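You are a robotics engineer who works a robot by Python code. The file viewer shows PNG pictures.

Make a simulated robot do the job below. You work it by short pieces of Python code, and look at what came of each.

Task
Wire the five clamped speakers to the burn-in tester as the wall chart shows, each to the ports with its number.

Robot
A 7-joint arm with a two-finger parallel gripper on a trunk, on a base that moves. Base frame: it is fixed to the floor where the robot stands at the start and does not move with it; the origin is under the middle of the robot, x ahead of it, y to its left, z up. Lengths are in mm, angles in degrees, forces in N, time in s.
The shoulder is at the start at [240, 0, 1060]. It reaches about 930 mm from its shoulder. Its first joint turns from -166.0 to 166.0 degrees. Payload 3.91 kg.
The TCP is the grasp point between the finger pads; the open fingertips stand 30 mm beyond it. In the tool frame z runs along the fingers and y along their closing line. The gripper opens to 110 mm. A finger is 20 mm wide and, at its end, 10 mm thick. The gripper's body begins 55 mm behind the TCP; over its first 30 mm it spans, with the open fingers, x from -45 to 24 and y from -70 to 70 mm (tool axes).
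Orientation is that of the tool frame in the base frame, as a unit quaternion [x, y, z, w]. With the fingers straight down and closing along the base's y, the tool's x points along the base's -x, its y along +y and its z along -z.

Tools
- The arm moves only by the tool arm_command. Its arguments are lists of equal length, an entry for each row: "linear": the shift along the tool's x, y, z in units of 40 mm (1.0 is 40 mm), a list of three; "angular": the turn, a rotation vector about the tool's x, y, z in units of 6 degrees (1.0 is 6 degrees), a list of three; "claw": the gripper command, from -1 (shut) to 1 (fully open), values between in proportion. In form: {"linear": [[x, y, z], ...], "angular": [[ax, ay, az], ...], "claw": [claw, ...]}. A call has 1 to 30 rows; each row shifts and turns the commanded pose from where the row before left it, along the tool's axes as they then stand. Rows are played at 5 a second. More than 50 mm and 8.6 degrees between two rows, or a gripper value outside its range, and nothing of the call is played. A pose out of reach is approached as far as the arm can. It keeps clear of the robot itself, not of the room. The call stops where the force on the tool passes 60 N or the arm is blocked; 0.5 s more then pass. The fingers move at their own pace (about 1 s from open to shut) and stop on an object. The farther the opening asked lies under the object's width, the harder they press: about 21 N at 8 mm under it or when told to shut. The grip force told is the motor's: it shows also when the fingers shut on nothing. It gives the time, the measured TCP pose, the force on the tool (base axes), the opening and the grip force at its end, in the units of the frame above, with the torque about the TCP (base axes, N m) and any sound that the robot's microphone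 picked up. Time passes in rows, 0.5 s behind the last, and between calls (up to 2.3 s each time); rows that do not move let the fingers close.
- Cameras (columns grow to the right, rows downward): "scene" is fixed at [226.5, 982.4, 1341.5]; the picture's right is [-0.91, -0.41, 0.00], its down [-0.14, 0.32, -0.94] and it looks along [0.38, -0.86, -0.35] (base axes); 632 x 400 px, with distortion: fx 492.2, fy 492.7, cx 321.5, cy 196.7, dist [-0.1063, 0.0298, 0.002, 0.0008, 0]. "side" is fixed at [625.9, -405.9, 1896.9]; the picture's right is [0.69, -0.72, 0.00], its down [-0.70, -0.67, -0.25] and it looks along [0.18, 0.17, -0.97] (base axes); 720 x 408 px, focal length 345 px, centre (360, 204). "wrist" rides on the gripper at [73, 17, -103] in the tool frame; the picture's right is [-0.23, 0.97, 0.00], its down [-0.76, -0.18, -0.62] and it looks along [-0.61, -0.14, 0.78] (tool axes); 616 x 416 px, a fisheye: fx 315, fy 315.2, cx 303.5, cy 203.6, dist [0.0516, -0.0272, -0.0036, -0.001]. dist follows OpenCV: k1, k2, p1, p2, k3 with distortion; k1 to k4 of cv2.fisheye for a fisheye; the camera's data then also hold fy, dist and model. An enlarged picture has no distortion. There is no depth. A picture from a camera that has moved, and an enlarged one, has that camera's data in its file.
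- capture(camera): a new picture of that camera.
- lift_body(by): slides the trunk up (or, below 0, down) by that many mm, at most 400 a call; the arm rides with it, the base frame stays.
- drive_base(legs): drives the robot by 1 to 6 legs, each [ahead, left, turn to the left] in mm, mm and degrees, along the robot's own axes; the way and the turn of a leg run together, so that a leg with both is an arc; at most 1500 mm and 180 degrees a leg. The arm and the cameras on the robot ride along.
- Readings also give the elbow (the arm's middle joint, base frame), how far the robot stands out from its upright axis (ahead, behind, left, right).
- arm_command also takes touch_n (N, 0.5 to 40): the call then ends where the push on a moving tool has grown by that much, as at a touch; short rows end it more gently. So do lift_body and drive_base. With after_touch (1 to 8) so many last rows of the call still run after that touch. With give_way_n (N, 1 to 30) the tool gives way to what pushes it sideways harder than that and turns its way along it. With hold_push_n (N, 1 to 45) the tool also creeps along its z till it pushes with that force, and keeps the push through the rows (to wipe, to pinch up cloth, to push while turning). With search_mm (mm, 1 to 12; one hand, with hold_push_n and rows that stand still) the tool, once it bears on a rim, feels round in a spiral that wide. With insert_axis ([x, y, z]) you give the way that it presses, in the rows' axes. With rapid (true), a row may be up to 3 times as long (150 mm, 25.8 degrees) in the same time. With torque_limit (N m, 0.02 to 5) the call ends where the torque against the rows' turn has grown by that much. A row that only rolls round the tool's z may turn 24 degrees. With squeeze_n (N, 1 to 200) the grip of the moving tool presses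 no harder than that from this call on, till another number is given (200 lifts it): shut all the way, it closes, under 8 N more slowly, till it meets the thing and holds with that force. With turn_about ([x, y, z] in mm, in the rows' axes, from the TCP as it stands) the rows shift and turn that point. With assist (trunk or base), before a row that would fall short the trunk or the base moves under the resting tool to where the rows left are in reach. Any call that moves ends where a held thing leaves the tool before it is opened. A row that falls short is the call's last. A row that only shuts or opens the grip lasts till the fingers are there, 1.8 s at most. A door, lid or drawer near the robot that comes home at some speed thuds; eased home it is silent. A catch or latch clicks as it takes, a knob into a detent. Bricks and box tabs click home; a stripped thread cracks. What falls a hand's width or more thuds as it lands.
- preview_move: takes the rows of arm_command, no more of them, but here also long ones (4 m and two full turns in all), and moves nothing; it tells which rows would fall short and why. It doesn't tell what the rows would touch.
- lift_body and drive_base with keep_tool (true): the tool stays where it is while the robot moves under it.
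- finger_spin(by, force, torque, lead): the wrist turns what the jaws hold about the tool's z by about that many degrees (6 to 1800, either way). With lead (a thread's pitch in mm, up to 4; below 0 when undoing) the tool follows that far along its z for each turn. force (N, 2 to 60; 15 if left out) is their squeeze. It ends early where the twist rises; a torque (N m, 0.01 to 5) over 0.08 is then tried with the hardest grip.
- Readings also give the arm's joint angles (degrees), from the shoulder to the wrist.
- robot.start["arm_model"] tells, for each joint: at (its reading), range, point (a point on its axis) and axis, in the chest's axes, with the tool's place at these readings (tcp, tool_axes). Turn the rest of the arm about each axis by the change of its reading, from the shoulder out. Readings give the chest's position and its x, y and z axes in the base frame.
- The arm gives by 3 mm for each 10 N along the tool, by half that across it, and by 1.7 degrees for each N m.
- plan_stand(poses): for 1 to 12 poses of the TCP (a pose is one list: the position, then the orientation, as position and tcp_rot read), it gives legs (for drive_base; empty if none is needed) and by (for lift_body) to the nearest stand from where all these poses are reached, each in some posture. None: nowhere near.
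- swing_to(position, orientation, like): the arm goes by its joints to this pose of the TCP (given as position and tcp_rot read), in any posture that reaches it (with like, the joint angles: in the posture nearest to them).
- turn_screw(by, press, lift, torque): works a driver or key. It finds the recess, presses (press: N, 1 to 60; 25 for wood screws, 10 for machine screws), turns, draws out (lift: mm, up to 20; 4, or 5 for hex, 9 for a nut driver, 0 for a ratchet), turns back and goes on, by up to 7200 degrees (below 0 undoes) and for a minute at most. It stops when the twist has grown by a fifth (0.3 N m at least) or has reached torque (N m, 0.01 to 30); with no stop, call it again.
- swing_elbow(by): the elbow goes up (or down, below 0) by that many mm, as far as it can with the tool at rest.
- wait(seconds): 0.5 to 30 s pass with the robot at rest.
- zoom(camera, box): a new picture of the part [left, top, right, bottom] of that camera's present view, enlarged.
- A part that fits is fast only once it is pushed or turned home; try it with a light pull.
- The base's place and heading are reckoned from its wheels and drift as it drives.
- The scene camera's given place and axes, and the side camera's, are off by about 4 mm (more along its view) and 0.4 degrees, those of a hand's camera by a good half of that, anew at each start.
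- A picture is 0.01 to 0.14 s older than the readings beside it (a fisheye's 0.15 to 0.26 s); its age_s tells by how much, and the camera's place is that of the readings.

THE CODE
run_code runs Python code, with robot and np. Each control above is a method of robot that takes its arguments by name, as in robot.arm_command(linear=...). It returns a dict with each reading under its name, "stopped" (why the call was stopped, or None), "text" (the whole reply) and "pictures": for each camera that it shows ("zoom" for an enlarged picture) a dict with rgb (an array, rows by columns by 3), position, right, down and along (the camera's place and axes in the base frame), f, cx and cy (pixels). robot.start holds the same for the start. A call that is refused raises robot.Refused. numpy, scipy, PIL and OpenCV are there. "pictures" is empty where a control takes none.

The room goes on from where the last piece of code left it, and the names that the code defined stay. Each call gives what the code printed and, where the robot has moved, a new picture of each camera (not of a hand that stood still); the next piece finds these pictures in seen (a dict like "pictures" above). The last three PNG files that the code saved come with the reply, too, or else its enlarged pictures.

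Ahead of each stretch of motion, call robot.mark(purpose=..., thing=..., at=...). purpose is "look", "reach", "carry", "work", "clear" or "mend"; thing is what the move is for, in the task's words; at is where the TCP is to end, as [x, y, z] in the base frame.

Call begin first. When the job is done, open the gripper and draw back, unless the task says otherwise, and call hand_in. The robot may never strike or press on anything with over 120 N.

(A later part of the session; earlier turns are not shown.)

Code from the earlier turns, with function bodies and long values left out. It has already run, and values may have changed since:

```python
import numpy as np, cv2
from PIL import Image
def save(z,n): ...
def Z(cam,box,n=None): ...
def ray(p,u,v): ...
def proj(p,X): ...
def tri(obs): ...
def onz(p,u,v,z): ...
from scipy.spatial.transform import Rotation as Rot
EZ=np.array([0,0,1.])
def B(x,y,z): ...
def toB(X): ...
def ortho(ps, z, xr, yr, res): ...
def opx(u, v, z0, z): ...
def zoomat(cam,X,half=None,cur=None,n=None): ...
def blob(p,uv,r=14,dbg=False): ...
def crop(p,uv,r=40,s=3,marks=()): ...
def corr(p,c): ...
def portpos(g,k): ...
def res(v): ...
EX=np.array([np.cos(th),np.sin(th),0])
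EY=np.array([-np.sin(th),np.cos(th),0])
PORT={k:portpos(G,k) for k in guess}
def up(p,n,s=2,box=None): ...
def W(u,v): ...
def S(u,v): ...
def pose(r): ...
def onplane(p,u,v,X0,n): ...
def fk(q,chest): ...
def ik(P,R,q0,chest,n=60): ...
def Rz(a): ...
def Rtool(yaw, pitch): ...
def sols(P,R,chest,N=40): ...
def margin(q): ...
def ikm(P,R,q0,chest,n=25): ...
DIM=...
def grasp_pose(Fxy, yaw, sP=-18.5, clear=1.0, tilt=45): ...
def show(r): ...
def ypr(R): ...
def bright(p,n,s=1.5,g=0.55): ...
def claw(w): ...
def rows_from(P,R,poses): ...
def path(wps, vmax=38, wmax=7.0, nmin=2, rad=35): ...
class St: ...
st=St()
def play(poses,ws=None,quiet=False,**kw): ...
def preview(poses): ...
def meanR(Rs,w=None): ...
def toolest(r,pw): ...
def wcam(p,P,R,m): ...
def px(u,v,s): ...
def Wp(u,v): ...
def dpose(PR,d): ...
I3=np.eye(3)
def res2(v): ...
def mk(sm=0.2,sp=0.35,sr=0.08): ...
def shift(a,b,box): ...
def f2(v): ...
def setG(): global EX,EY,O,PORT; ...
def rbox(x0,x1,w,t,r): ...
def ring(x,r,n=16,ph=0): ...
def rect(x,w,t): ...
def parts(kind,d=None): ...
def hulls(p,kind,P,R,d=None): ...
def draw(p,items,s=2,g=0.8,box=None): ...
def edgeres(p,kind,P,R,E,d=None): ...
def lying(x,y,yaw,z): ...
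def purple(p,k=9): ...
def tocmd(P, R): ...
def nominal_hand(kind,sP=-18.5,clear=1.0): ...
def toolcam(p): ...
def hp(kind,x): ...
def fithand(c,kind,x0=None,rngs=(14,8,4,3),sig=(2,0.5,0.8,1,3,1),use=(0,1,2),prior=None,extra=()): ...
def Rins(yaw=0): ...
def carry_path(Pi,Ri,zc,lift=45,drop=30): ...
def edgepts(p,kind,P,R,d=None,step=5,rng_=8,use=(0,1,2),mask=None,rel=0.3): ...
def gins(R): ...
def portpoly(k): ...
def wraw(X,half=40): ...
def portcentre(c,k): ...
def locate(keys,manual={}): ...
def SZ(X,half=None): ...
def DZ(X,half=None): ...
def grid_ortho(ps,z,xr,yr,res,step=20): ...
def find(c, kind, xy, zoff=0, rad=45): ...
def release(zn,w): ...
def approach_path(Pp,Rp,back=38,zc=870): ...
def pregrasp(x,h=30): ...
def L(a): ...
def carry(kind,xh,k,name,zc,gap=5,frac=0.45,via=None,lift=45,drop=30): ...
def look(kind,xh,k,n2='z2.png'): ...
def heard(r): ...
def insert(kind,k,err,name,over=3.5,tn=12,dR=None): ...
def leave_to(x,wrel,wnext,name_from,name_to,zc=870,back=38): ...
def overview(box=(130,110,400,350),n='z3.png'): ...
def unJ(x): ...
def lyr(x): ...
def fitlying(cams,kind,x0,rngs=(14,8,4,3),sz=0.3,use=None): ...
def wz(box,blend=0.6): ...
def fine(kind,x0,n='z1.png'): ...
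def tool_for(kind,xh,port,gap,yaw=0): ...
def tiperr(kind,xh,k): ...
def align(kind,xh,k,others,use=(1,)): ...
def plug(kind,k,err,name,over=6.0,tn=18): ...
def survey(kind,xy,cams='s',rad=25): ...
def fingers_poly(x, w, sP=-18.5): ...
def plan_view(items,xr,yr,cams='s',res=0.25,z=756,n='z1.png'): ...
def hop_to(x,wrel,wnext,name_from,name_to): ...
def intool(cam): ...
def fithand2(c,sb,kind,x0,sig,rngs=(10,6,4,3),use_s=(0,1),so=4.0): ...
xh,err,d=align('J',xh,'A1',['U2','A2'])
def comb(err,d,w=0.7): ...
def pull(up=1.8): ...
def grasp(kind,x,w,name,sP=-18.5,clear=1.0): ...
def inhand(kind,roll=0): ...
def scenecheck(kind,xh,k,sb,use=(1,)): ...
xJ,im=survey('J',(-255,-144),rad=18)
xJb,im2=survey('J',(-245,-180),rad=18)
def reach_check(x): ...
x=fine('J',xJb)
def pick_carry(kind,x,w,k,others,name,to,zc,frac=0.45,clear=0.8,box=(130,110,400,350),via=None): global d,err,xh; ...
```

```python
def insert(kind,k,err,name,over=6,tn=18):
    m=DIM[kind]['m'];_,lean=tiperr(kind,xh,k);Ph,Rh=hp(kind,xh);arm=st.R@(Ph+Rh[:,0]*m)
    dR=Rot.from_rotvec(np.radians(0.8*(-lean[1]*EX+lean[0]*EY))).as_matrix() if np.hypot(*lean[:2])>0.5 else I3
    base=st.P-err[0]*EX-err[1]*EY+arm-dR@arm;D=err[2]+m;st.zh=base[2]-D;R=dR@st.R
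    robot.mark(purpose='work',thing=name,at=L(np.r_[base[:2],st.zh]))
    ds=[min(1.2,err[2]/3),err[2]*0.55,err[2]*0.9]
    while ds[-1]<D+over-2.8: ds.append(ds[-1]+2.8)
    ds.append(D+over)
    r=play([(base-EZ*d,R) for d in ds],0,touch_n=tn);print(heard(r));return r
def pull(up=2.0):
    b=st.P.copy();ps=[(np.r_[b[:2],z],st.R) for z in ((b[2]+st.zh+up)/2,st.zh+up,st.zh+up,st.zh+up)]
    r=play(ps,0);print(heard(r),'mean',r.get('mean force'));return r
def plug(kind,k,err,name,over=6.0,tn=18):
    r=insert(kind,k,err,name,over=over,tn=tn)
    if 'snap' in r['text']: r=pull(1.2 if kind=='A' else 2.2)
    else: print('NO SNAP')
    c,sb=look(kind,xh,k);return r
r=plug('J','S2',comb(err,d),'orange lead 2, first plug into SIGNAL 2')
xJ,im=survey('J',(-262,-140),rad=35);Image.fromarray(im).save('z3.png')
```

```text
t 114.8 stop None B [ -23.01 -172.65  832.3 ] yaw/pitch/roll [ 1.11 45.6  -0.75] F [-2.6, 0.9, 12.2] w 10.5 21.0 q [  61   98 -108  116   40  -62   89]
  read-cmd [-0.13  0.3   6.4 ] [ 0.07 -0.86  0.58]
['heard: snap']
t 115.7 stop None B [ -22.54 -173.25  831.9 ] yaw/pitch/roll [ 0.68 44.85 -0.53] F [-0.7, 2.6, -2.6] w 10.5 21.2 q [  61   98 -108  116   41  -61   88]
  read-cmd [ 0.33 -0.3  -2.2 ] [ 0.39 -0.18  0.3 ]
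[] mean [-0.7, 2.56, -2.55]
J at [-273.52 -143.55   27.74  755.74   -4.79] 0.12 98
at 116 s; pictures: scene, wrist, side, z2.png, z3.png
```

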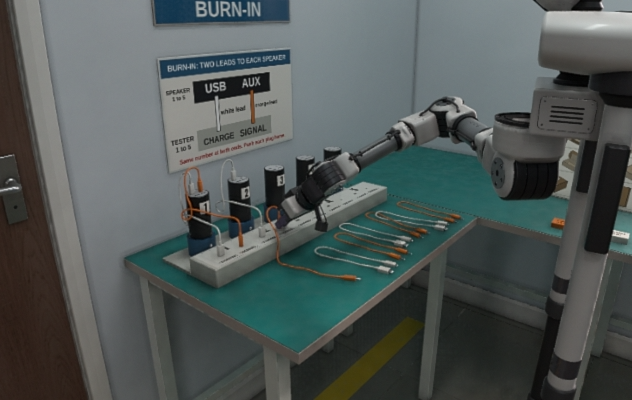

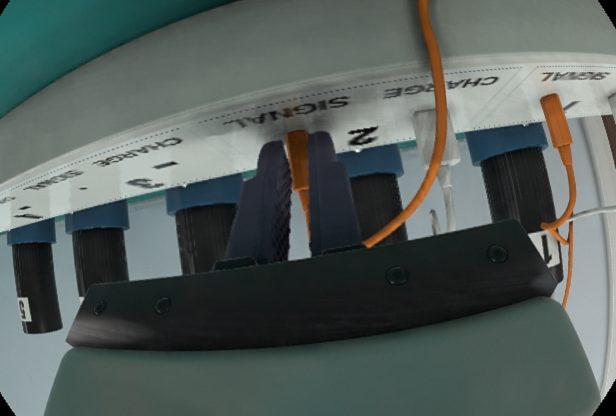

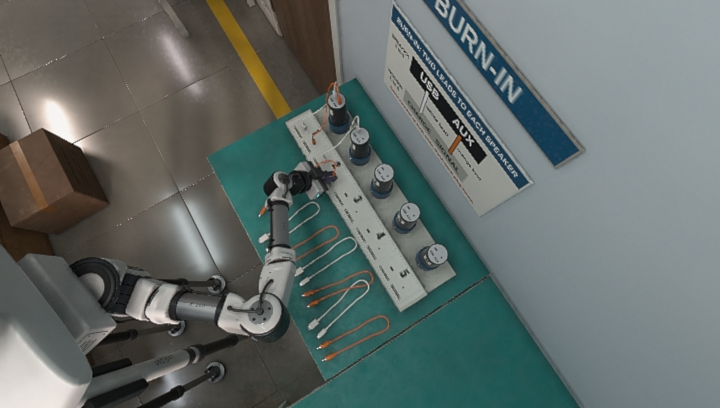

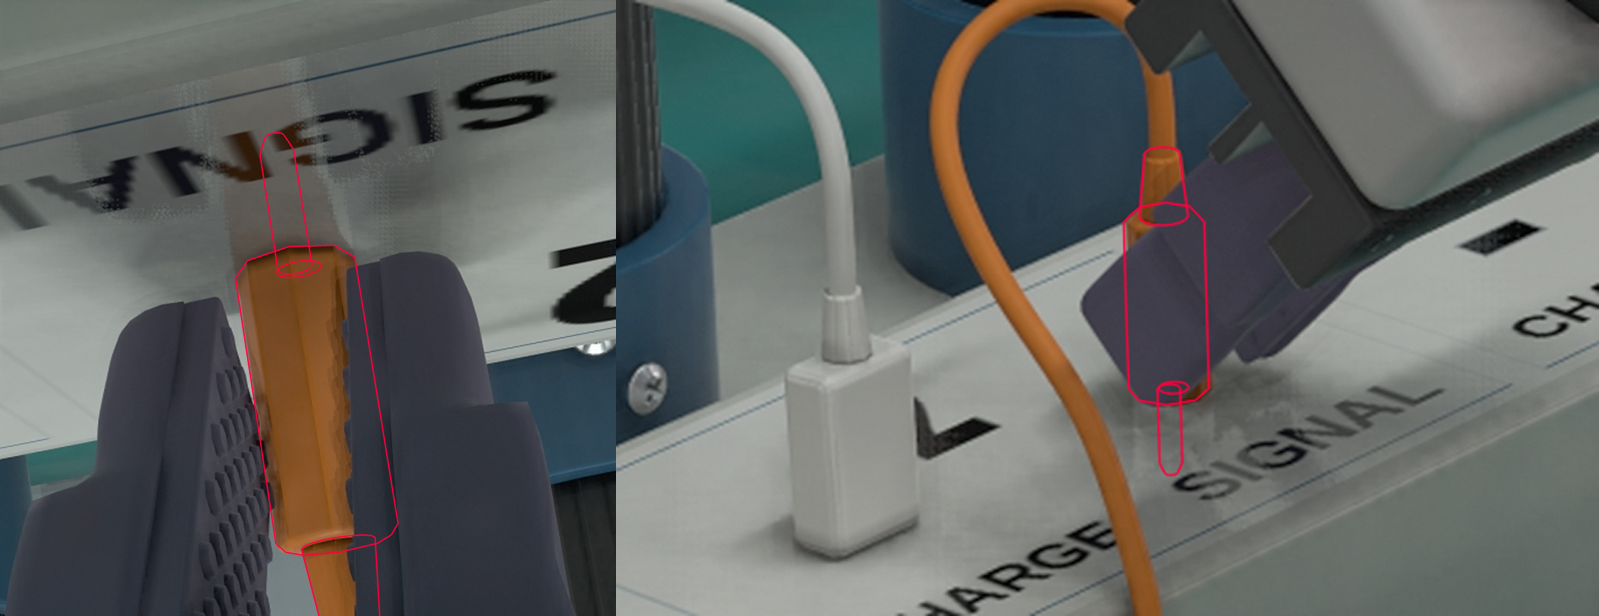

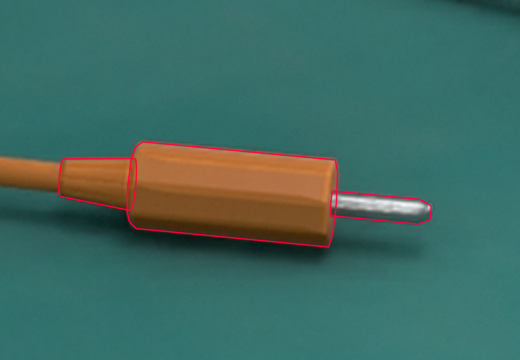

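```python
Pp,Rp,Pg=pregrasp(xJ);preview(approach_path(Pp,Rp)+[(Pg,Rp)])
r=leave_to(xJ,21,23,'orange lead 2, first plug','orange lead 2, second plug',zc=870)
if r: x=fine('J',xJ);overview()
```

```text
every row is in reach
released 20.6 [-0.3, 0.5, 1.4] []
t 120.5 stop None B [-244.29 -129.89  809.7 ] yaw/pitch/roll [ 27.85 -44.88  -0.18] F [-0.4, 0.0, 0.7] w 22.9 0.1 q [  40   96 -111   98  123 -102   40]
  read-cmd [ 0.34 -1.53  0.42] [-0.1  -0.14  0.24]
[]
fine [-273.09 -142.47   27.72  755.8   -11.04] 0.37 199 moved [ 0.43  1.08 -0.02]
at 121 s; pictures: scene, wrist, side, z1.png, z3.png
```

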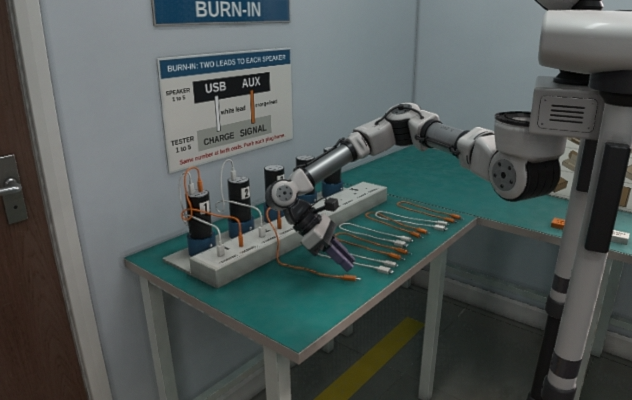

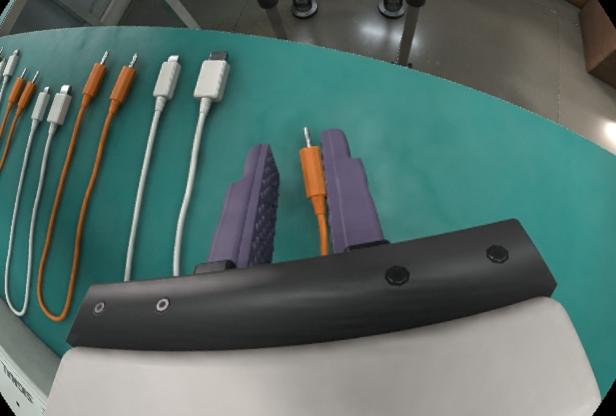

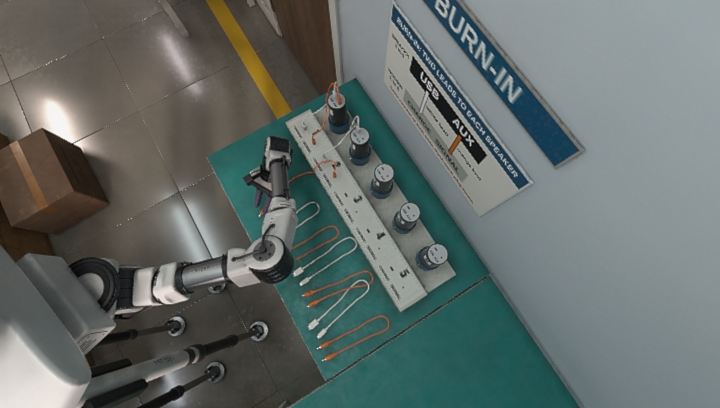

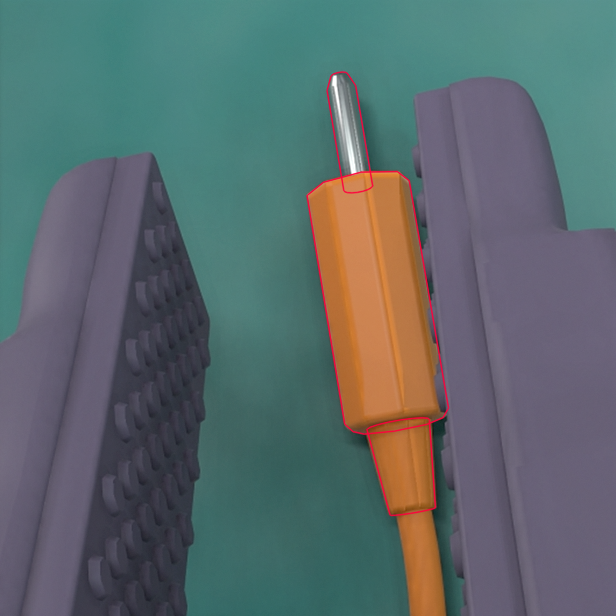

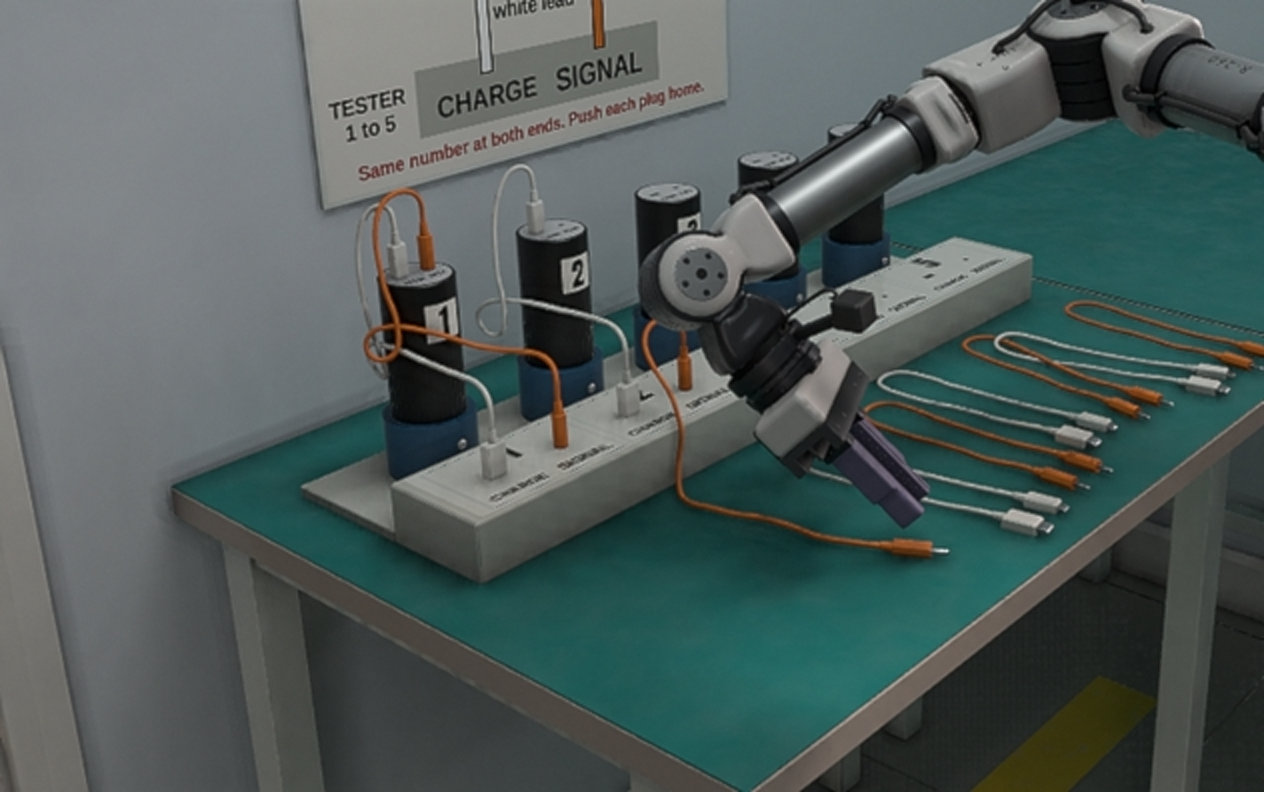

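```python
def pick_carry(kind,x,w,k,others,name,to,zc,frac=0.45,clear=0.8,box=(130,110,400,350),via=None):
    global xh,err,d
    r=grasp(kind,x,w,name,clear=clear)
    xh,ok=inhand(kind,x[4])
    xh[5]*=0.45;xh[1]*=0.5
    if kind=='C': xh[2]+=0.4;xh[0]-=0.1
    if not ok or r['stopped']: print('CHECK FAILED');return
    r=carry(kind,xh,k,name+' to '+to,zc,frac=frac,via=via)
    if r is None or r['stopped']: return
    print(heard(r));xh,err,d=align(kind,xh,k,others);overview(box)
pick_carry('J',x,23,'A2',['U3','A3'],'orange lead 2, second plug','speaker 2 AUX',975,clear=0.5,box=(130,90,370,310))
```

```text
move [ -0.35   2.02 -30.57]
t 123.1 stop None B [-244.29 -127.92  779.9 ] yaw/pitch/roll [ 27.45 -44.84  -0.23] F [-0.2, -0.9, 0.6] w 10.8 20.7 q [  39   93 -113   96  120 -101   40]
  read-cmd [ 0.69 -1.58  1.18] [-0.24 -0.32  0.24]
inhand [ 1.68  0.14 -0.11 -7.28  0.11 -0.01] 0.53 206 | two cams [ 1.62  0.12 -0.04 -7.01  0.77  0.1  -1.84 -2.72] 0.57 [203, 79] | plug [-274.61 -142.99  755.32] tool [ 27.44 -44.87  -0.24]
t 127.4 stop None B [  98.81 -154.22  977.5 ] yaw/pitch/roll [ 0.17 44.82 -0.2 ] F [-0.3, -0.6, -0.6] w 10.8 21.5 q [ 50 104 -95  89  64 -61  65]
  read-cmd [ 1.22 -0.83 -0.21] [-0.11  0.1   0.03]
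[]
A2 area 1.01 dpx [-0.78  1.18]
U3 area 0.91 dpx [ 9.7  -0.59]
A3 area 1.03 dpx [ 9.54 -1.15]
pose corr [-1.14  0.2   0.52] [ 0.    0.02 -0.06] res [ 0.4  0.1 -0.8 -0.3  0.4  0.2]
inhand now [ 1.58  0.18  0.04 -7.61  0.06  0.19] 0.37 185
tip err [-0.07 -0.79  5.16] lean ex,ey / yaw [-0.13 -0.34  7.56]
scene: port px [0.31 0.35] area 0.78 depth shift along wrist ray [-0.16] 33
at 128 s; pictures: scene, wrist, side, z2.png, z1.png, z3.png
```

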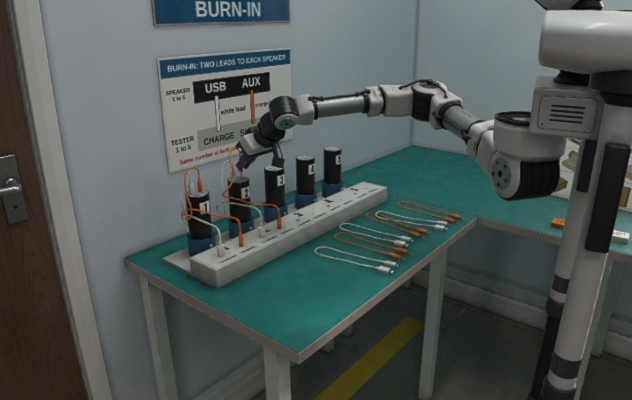

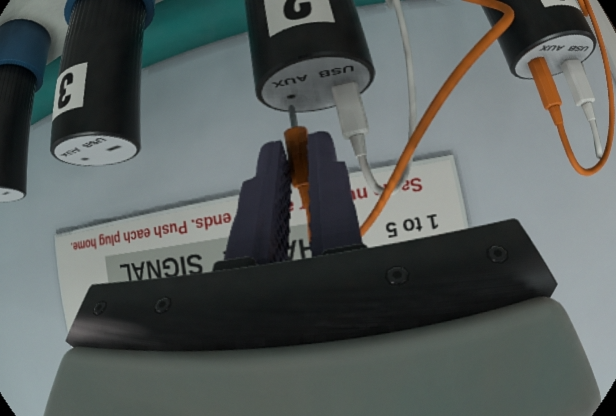

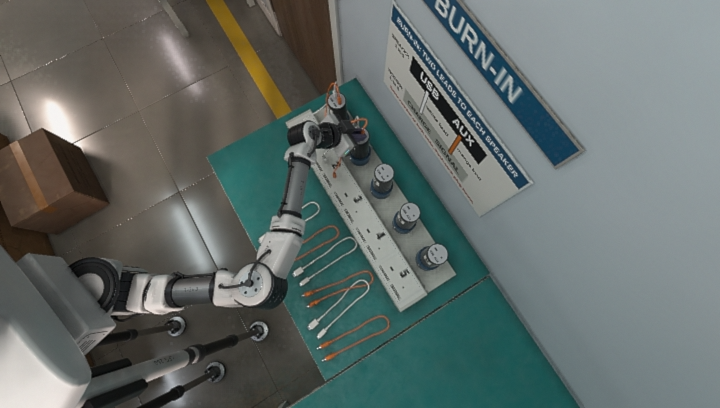

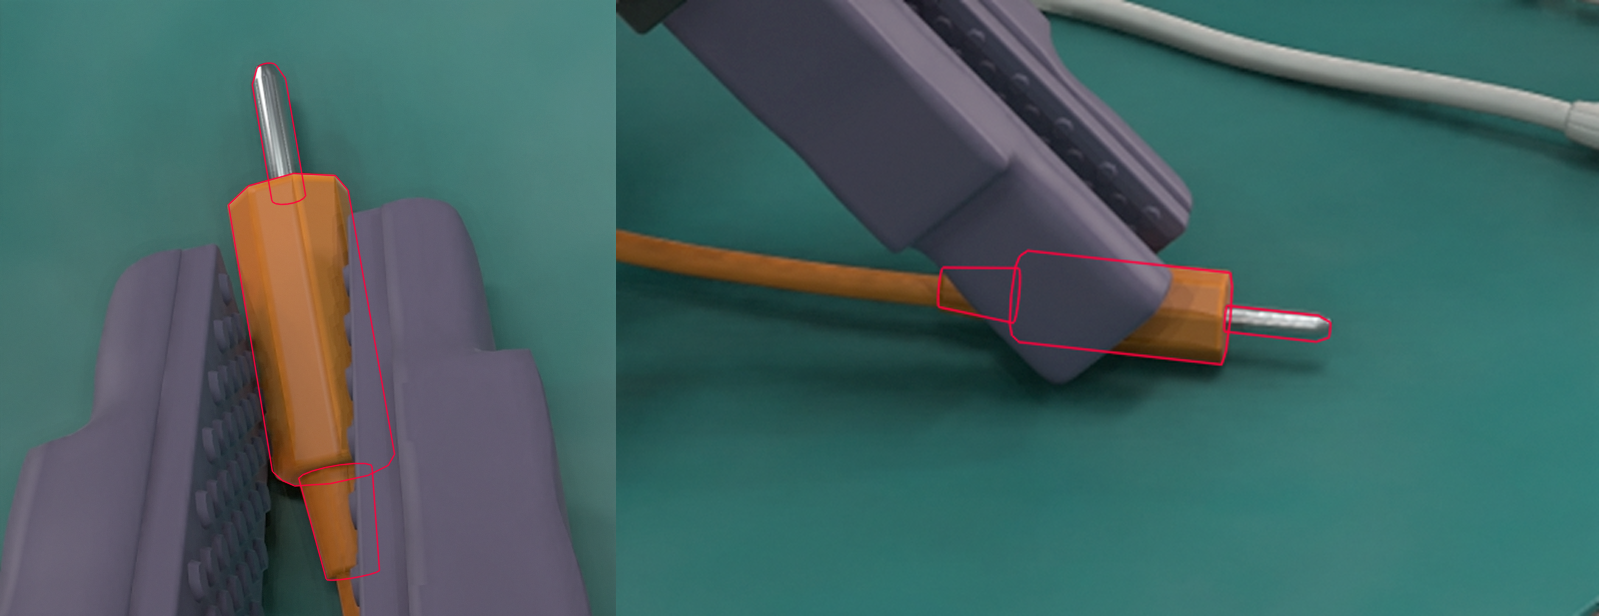

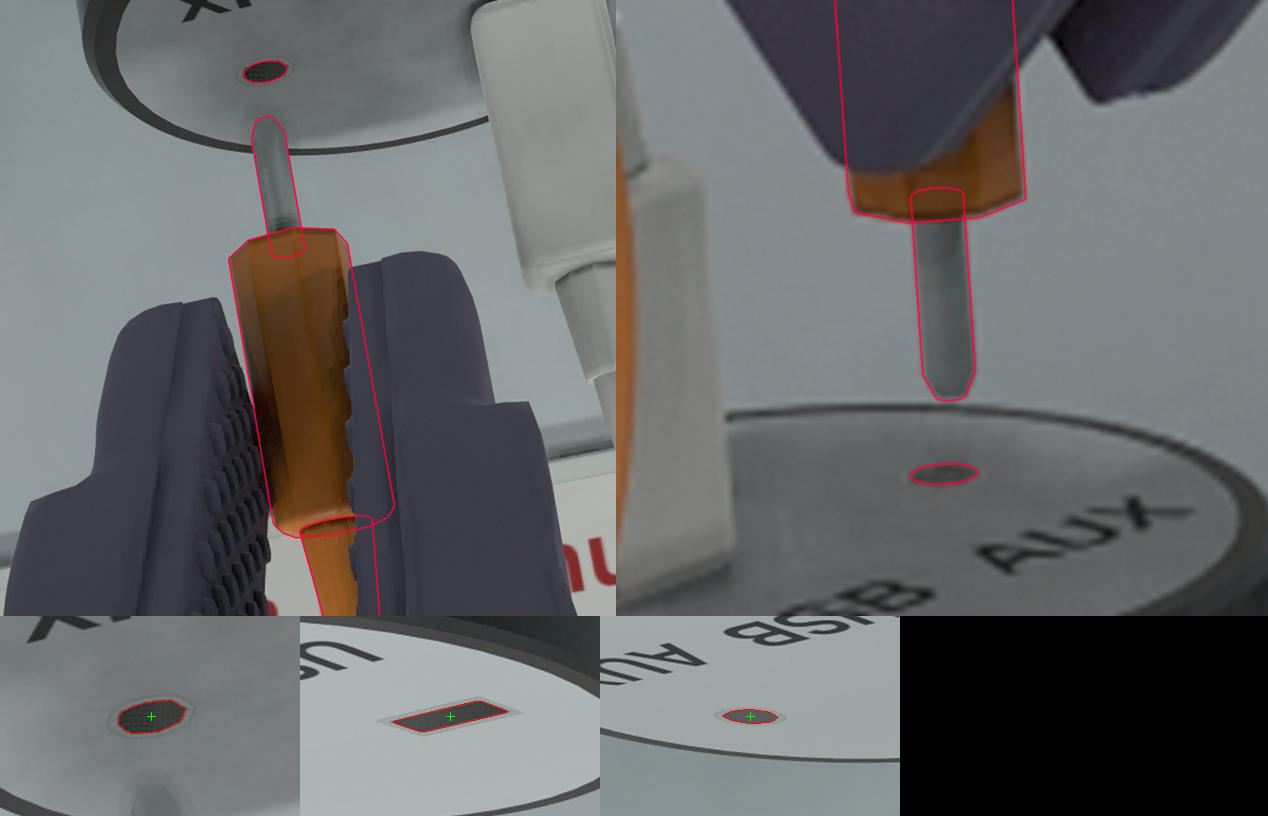

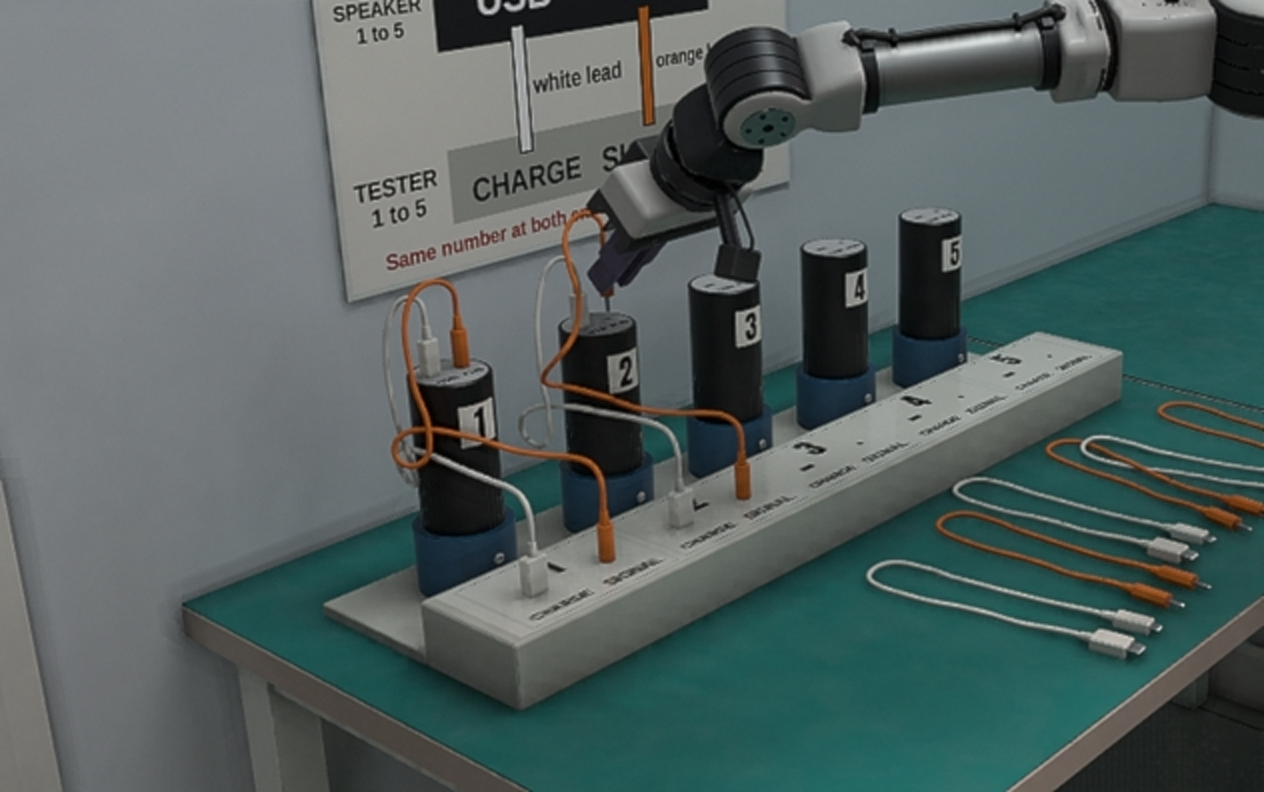

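```python
def held(r): return r.get('mean force') is not None and (r['mean force'][2]<-1.8)
r=plug('J','A2',comb(err,d),'orange lead 2, second plug into speaker 2 AUX')
xA,im=survey('A',(-303,-221))
if held(r):
    r=leave_to(xA,17,28,'orange lead 2, second plug','white lead 3, USB-A plug',zc=950)
    if r: x=fine('A',xA);overview((150,120,440,350))
```

```text
t 130.0 stop None B [  97.2  -152.78  959.8 ] yaw/pitch/roll [-0.08 45.58 -0.  ] F [0.8, -0.8, 8.0] w 10.8 20.6 q [ 50 102 -96  90  61 -60  66]
  read-cmd [-0.58 -0.16  6.99] [-0.16 -0.66 -0.08]
['heard: snap']
t 130.9 stop None B [  98.81 -151.84  960.8 ] yaw/pitch/roll [-0.09 44.56 -0.13] F [-0.2, -0.4, -6.0] w 10.8 21.5 q [ 50 102 -96  90  62 -61  65]
  read-cmd [ 1.03  0.78 -0.21] [ 0.01  0.34 -0.18]
[] mean [0.33, -0.18, -4.23]
A at [-317.26 -222.83    6.53  755.      9.03] 0.56 96
released 16.7 [-0.1, -0.3, -0.1] []
t 135.7 stop None B [-282.51 -219.99  807.  ] yaw/pitch/roll [  6.4  -44.79  -0.09] F [0.3, -0.1, -0.2] w 27.9 0.1 q [  64   91 -107  110  121 -101   53]
  read-cmd [ 2.32 -0.88 -2.28] [-0.09 -0.2  -0.06]
[]
fine [-316.69 -224.38    8.05  755.35    0.2 ] 0.26 332 moved [ 0.57 -1.55  1.52]
at 136 s; pictures: scene, wrist, side, z2.png, z1.png, z3.png
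```

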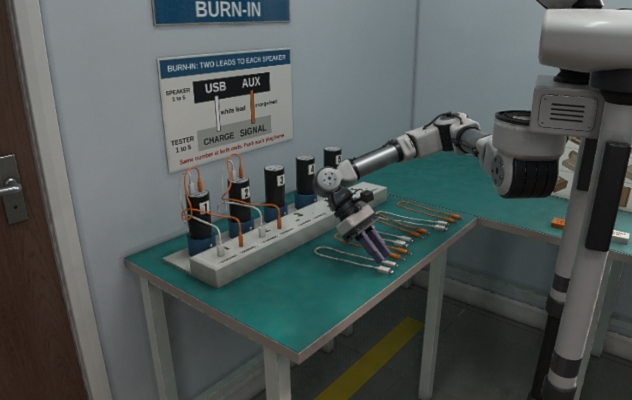

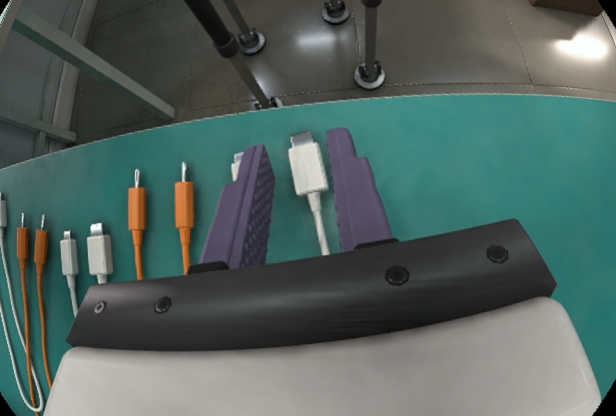

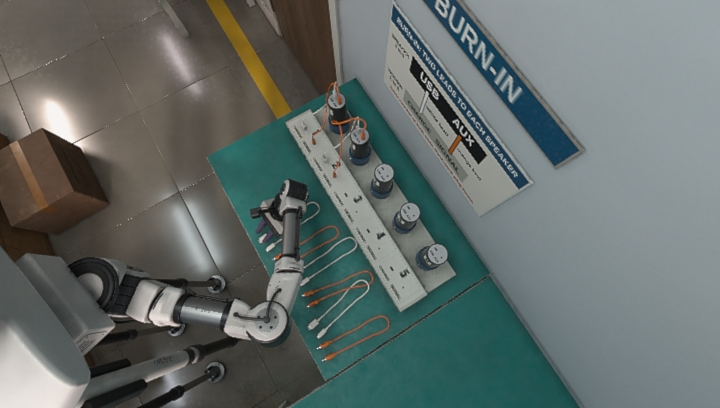

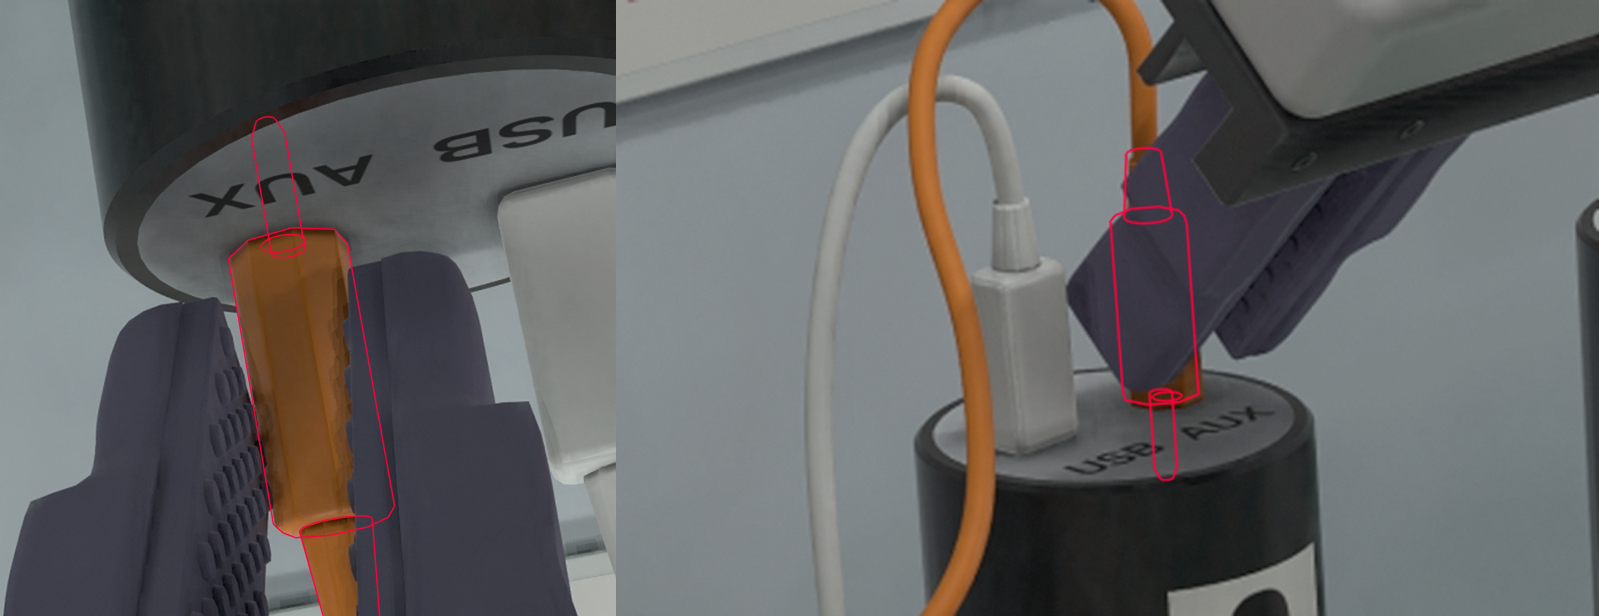

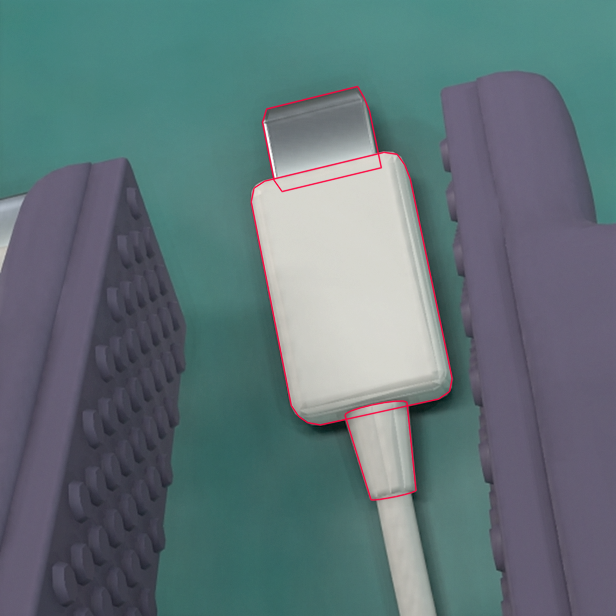

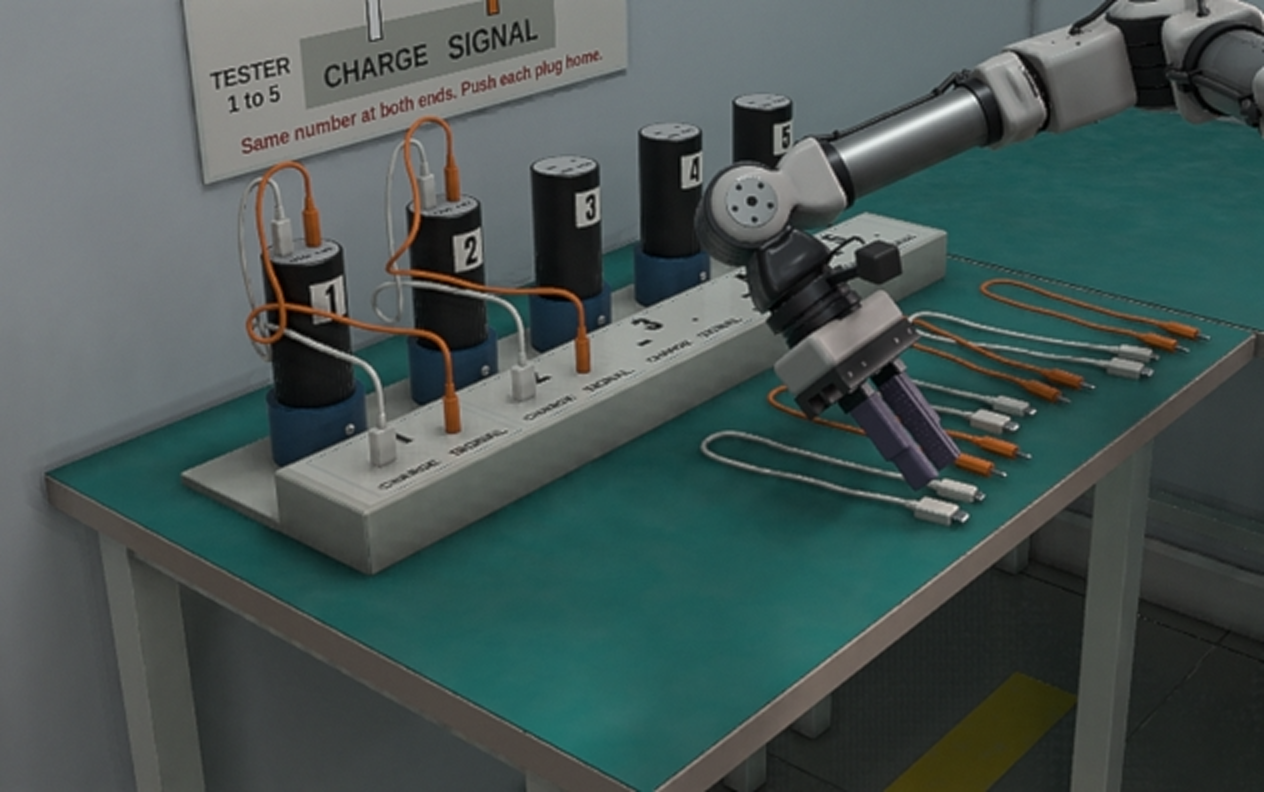

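```python
pick_carry('A',x,28,'C3',['S3','C4'],'white lead 3, USB-A plug','CHARGE 3',890,box=(150,120,440,350),via=-25)
```

```text
move [ -1.37  -0.08 -29.02]
t 138.5 stop None B [-284.44 -220.5   780.6 ] yaw/pitch/roll [  7.87 -45.11  -0.13] F [0.3, 0.5, 0.6] w 16.8 20.9 q [  62   88 -110  108  118 -100   52]
  read-cmd [ 1.76 -1.31  0.33] [-0.18 -0.1  -0.17]
inhand [-0.31  0.12 -0.77  2.97  0.95  0.22] 0.69 262 | two cams [-0.27  0.11 -0.86  2.11  1.08  0.23 -2.03  1.01] 0.7 [255, 79] | plug [-316.67 -224.71  755.65] tool [  7.91 -45.07  -0.17]
t 142.6 stop None B [ -22.77 -250.14  848.6 ] yaw/pitch/roll [ 1.48 44.09  0.05] F [0.1, 0.5, -0.1] w 16.8 20.7 q [  74   90 -100  117   44  -60   71]
  read-cmd [ 1.97 -2.51  1.84] [-0.08 -0.02  0.03]
[]
C3 area 0.7 dpx [17.23  3.28]
S3 area 1.1 dpx [0.96 5.26]
C4 area 0.91 dpx [2.91 2.44]
pose corr [ 1.45 -0.72 -1.17] [-0.19  0.03 -0.31] res [-2.9  0.2  4.6 -1.  -1.6  0.6]
inhand now [-0.34  0.03 -0.63  1.08  0.87  0.33] 0.48 194
tip err [ 3.57 -2.85  5.38] lean ex,ey / yaw [ 0.   -0.44  0.15]
scene: port px [ 4.48 -1.87] area 0.61 depth shift along wrist ray [0.55] 17
at 143 s; pictures: scene, wrist, side, z2.png, z1.png, z3.png
```

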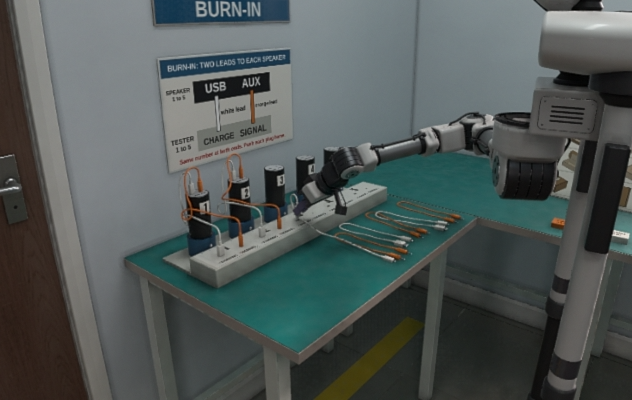

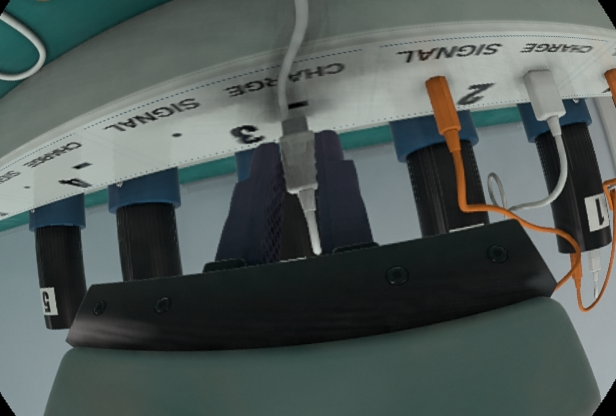

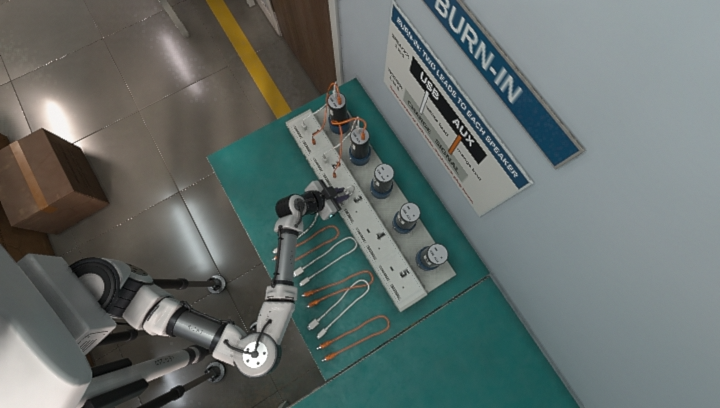

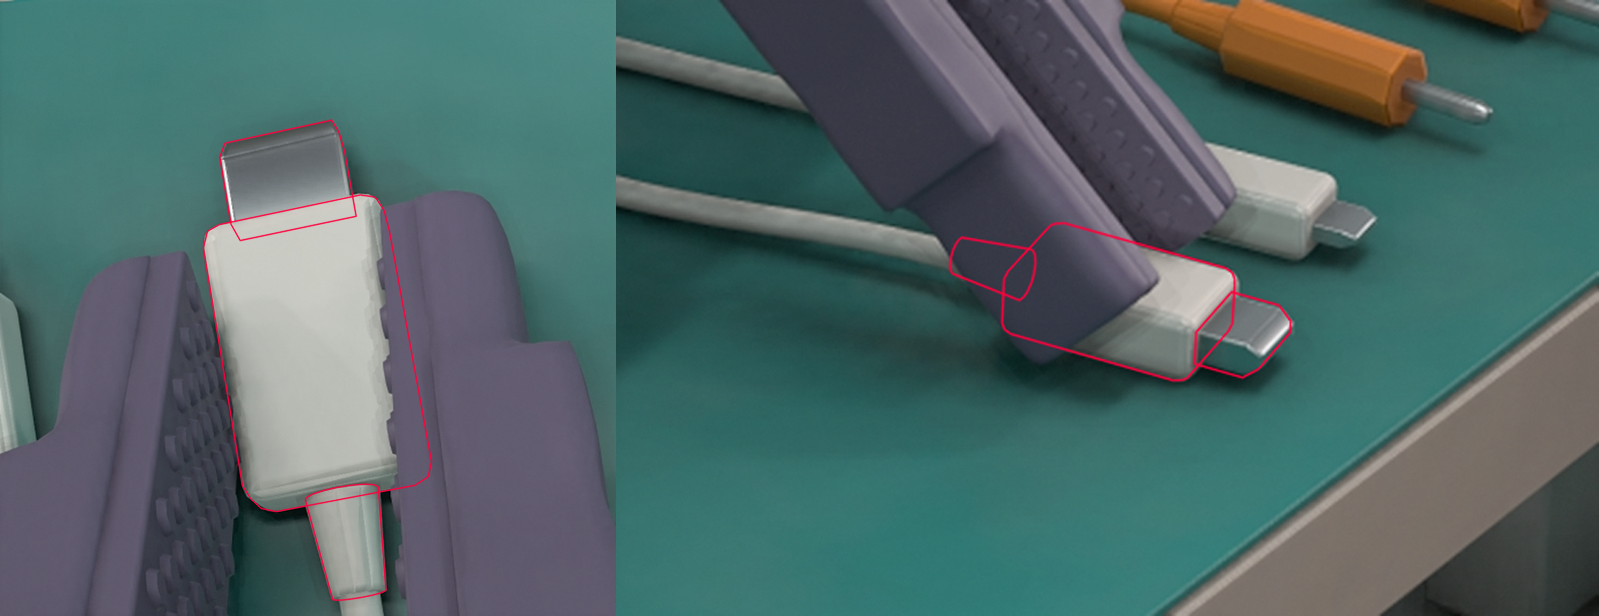

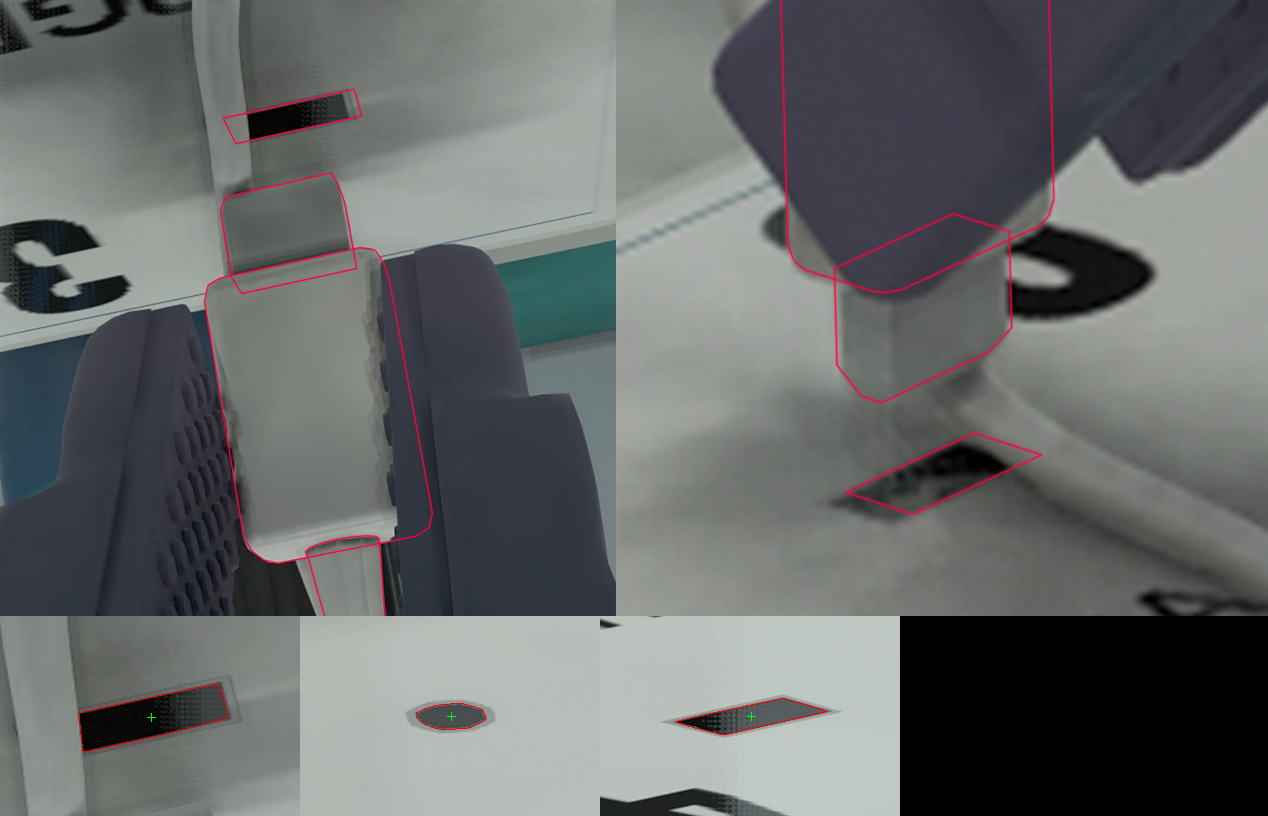

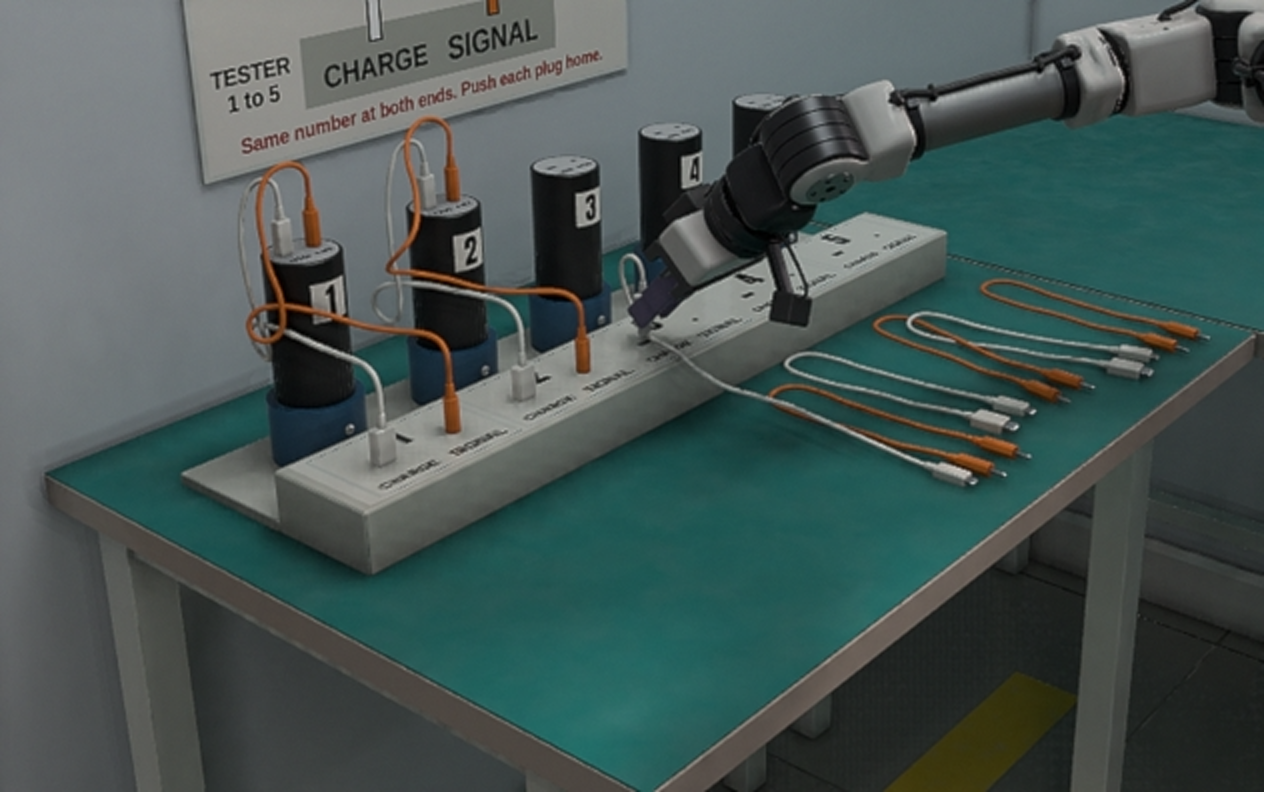

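```python
c=wz([200,20,400,220]);up(c,'z1.png',1.5)
t=locate(['S3','C4','S4']);e3,lean=tiperr('A',xh,'C3');print(e3,lean)
a=DZ(PORT['C3']+[0,0,20],(45,26));up(a,'z2.png',1.7)
b=SZ(PORT['C3']+[0,0,30],(40,25));up(b,'z3.png',2)
```

```text
S3 area 1.1 dpx [0.96 5.26]
C4 area 0.91 dpx [2.95 2.45]
S4 area 1.07 dpx [5.01 0.78]
pose corr [-0.36  0.37 -0.25] [-0.08  0.03 -0.1 ] res [-0.3 -0.1  0.7 -0.2 -0.4  0.2]
[ 1.73 -1.6   6.29] [-0.03 -0.34  0.36]
at 143 s; pictures: z1.png, z2.png, z3.png
```

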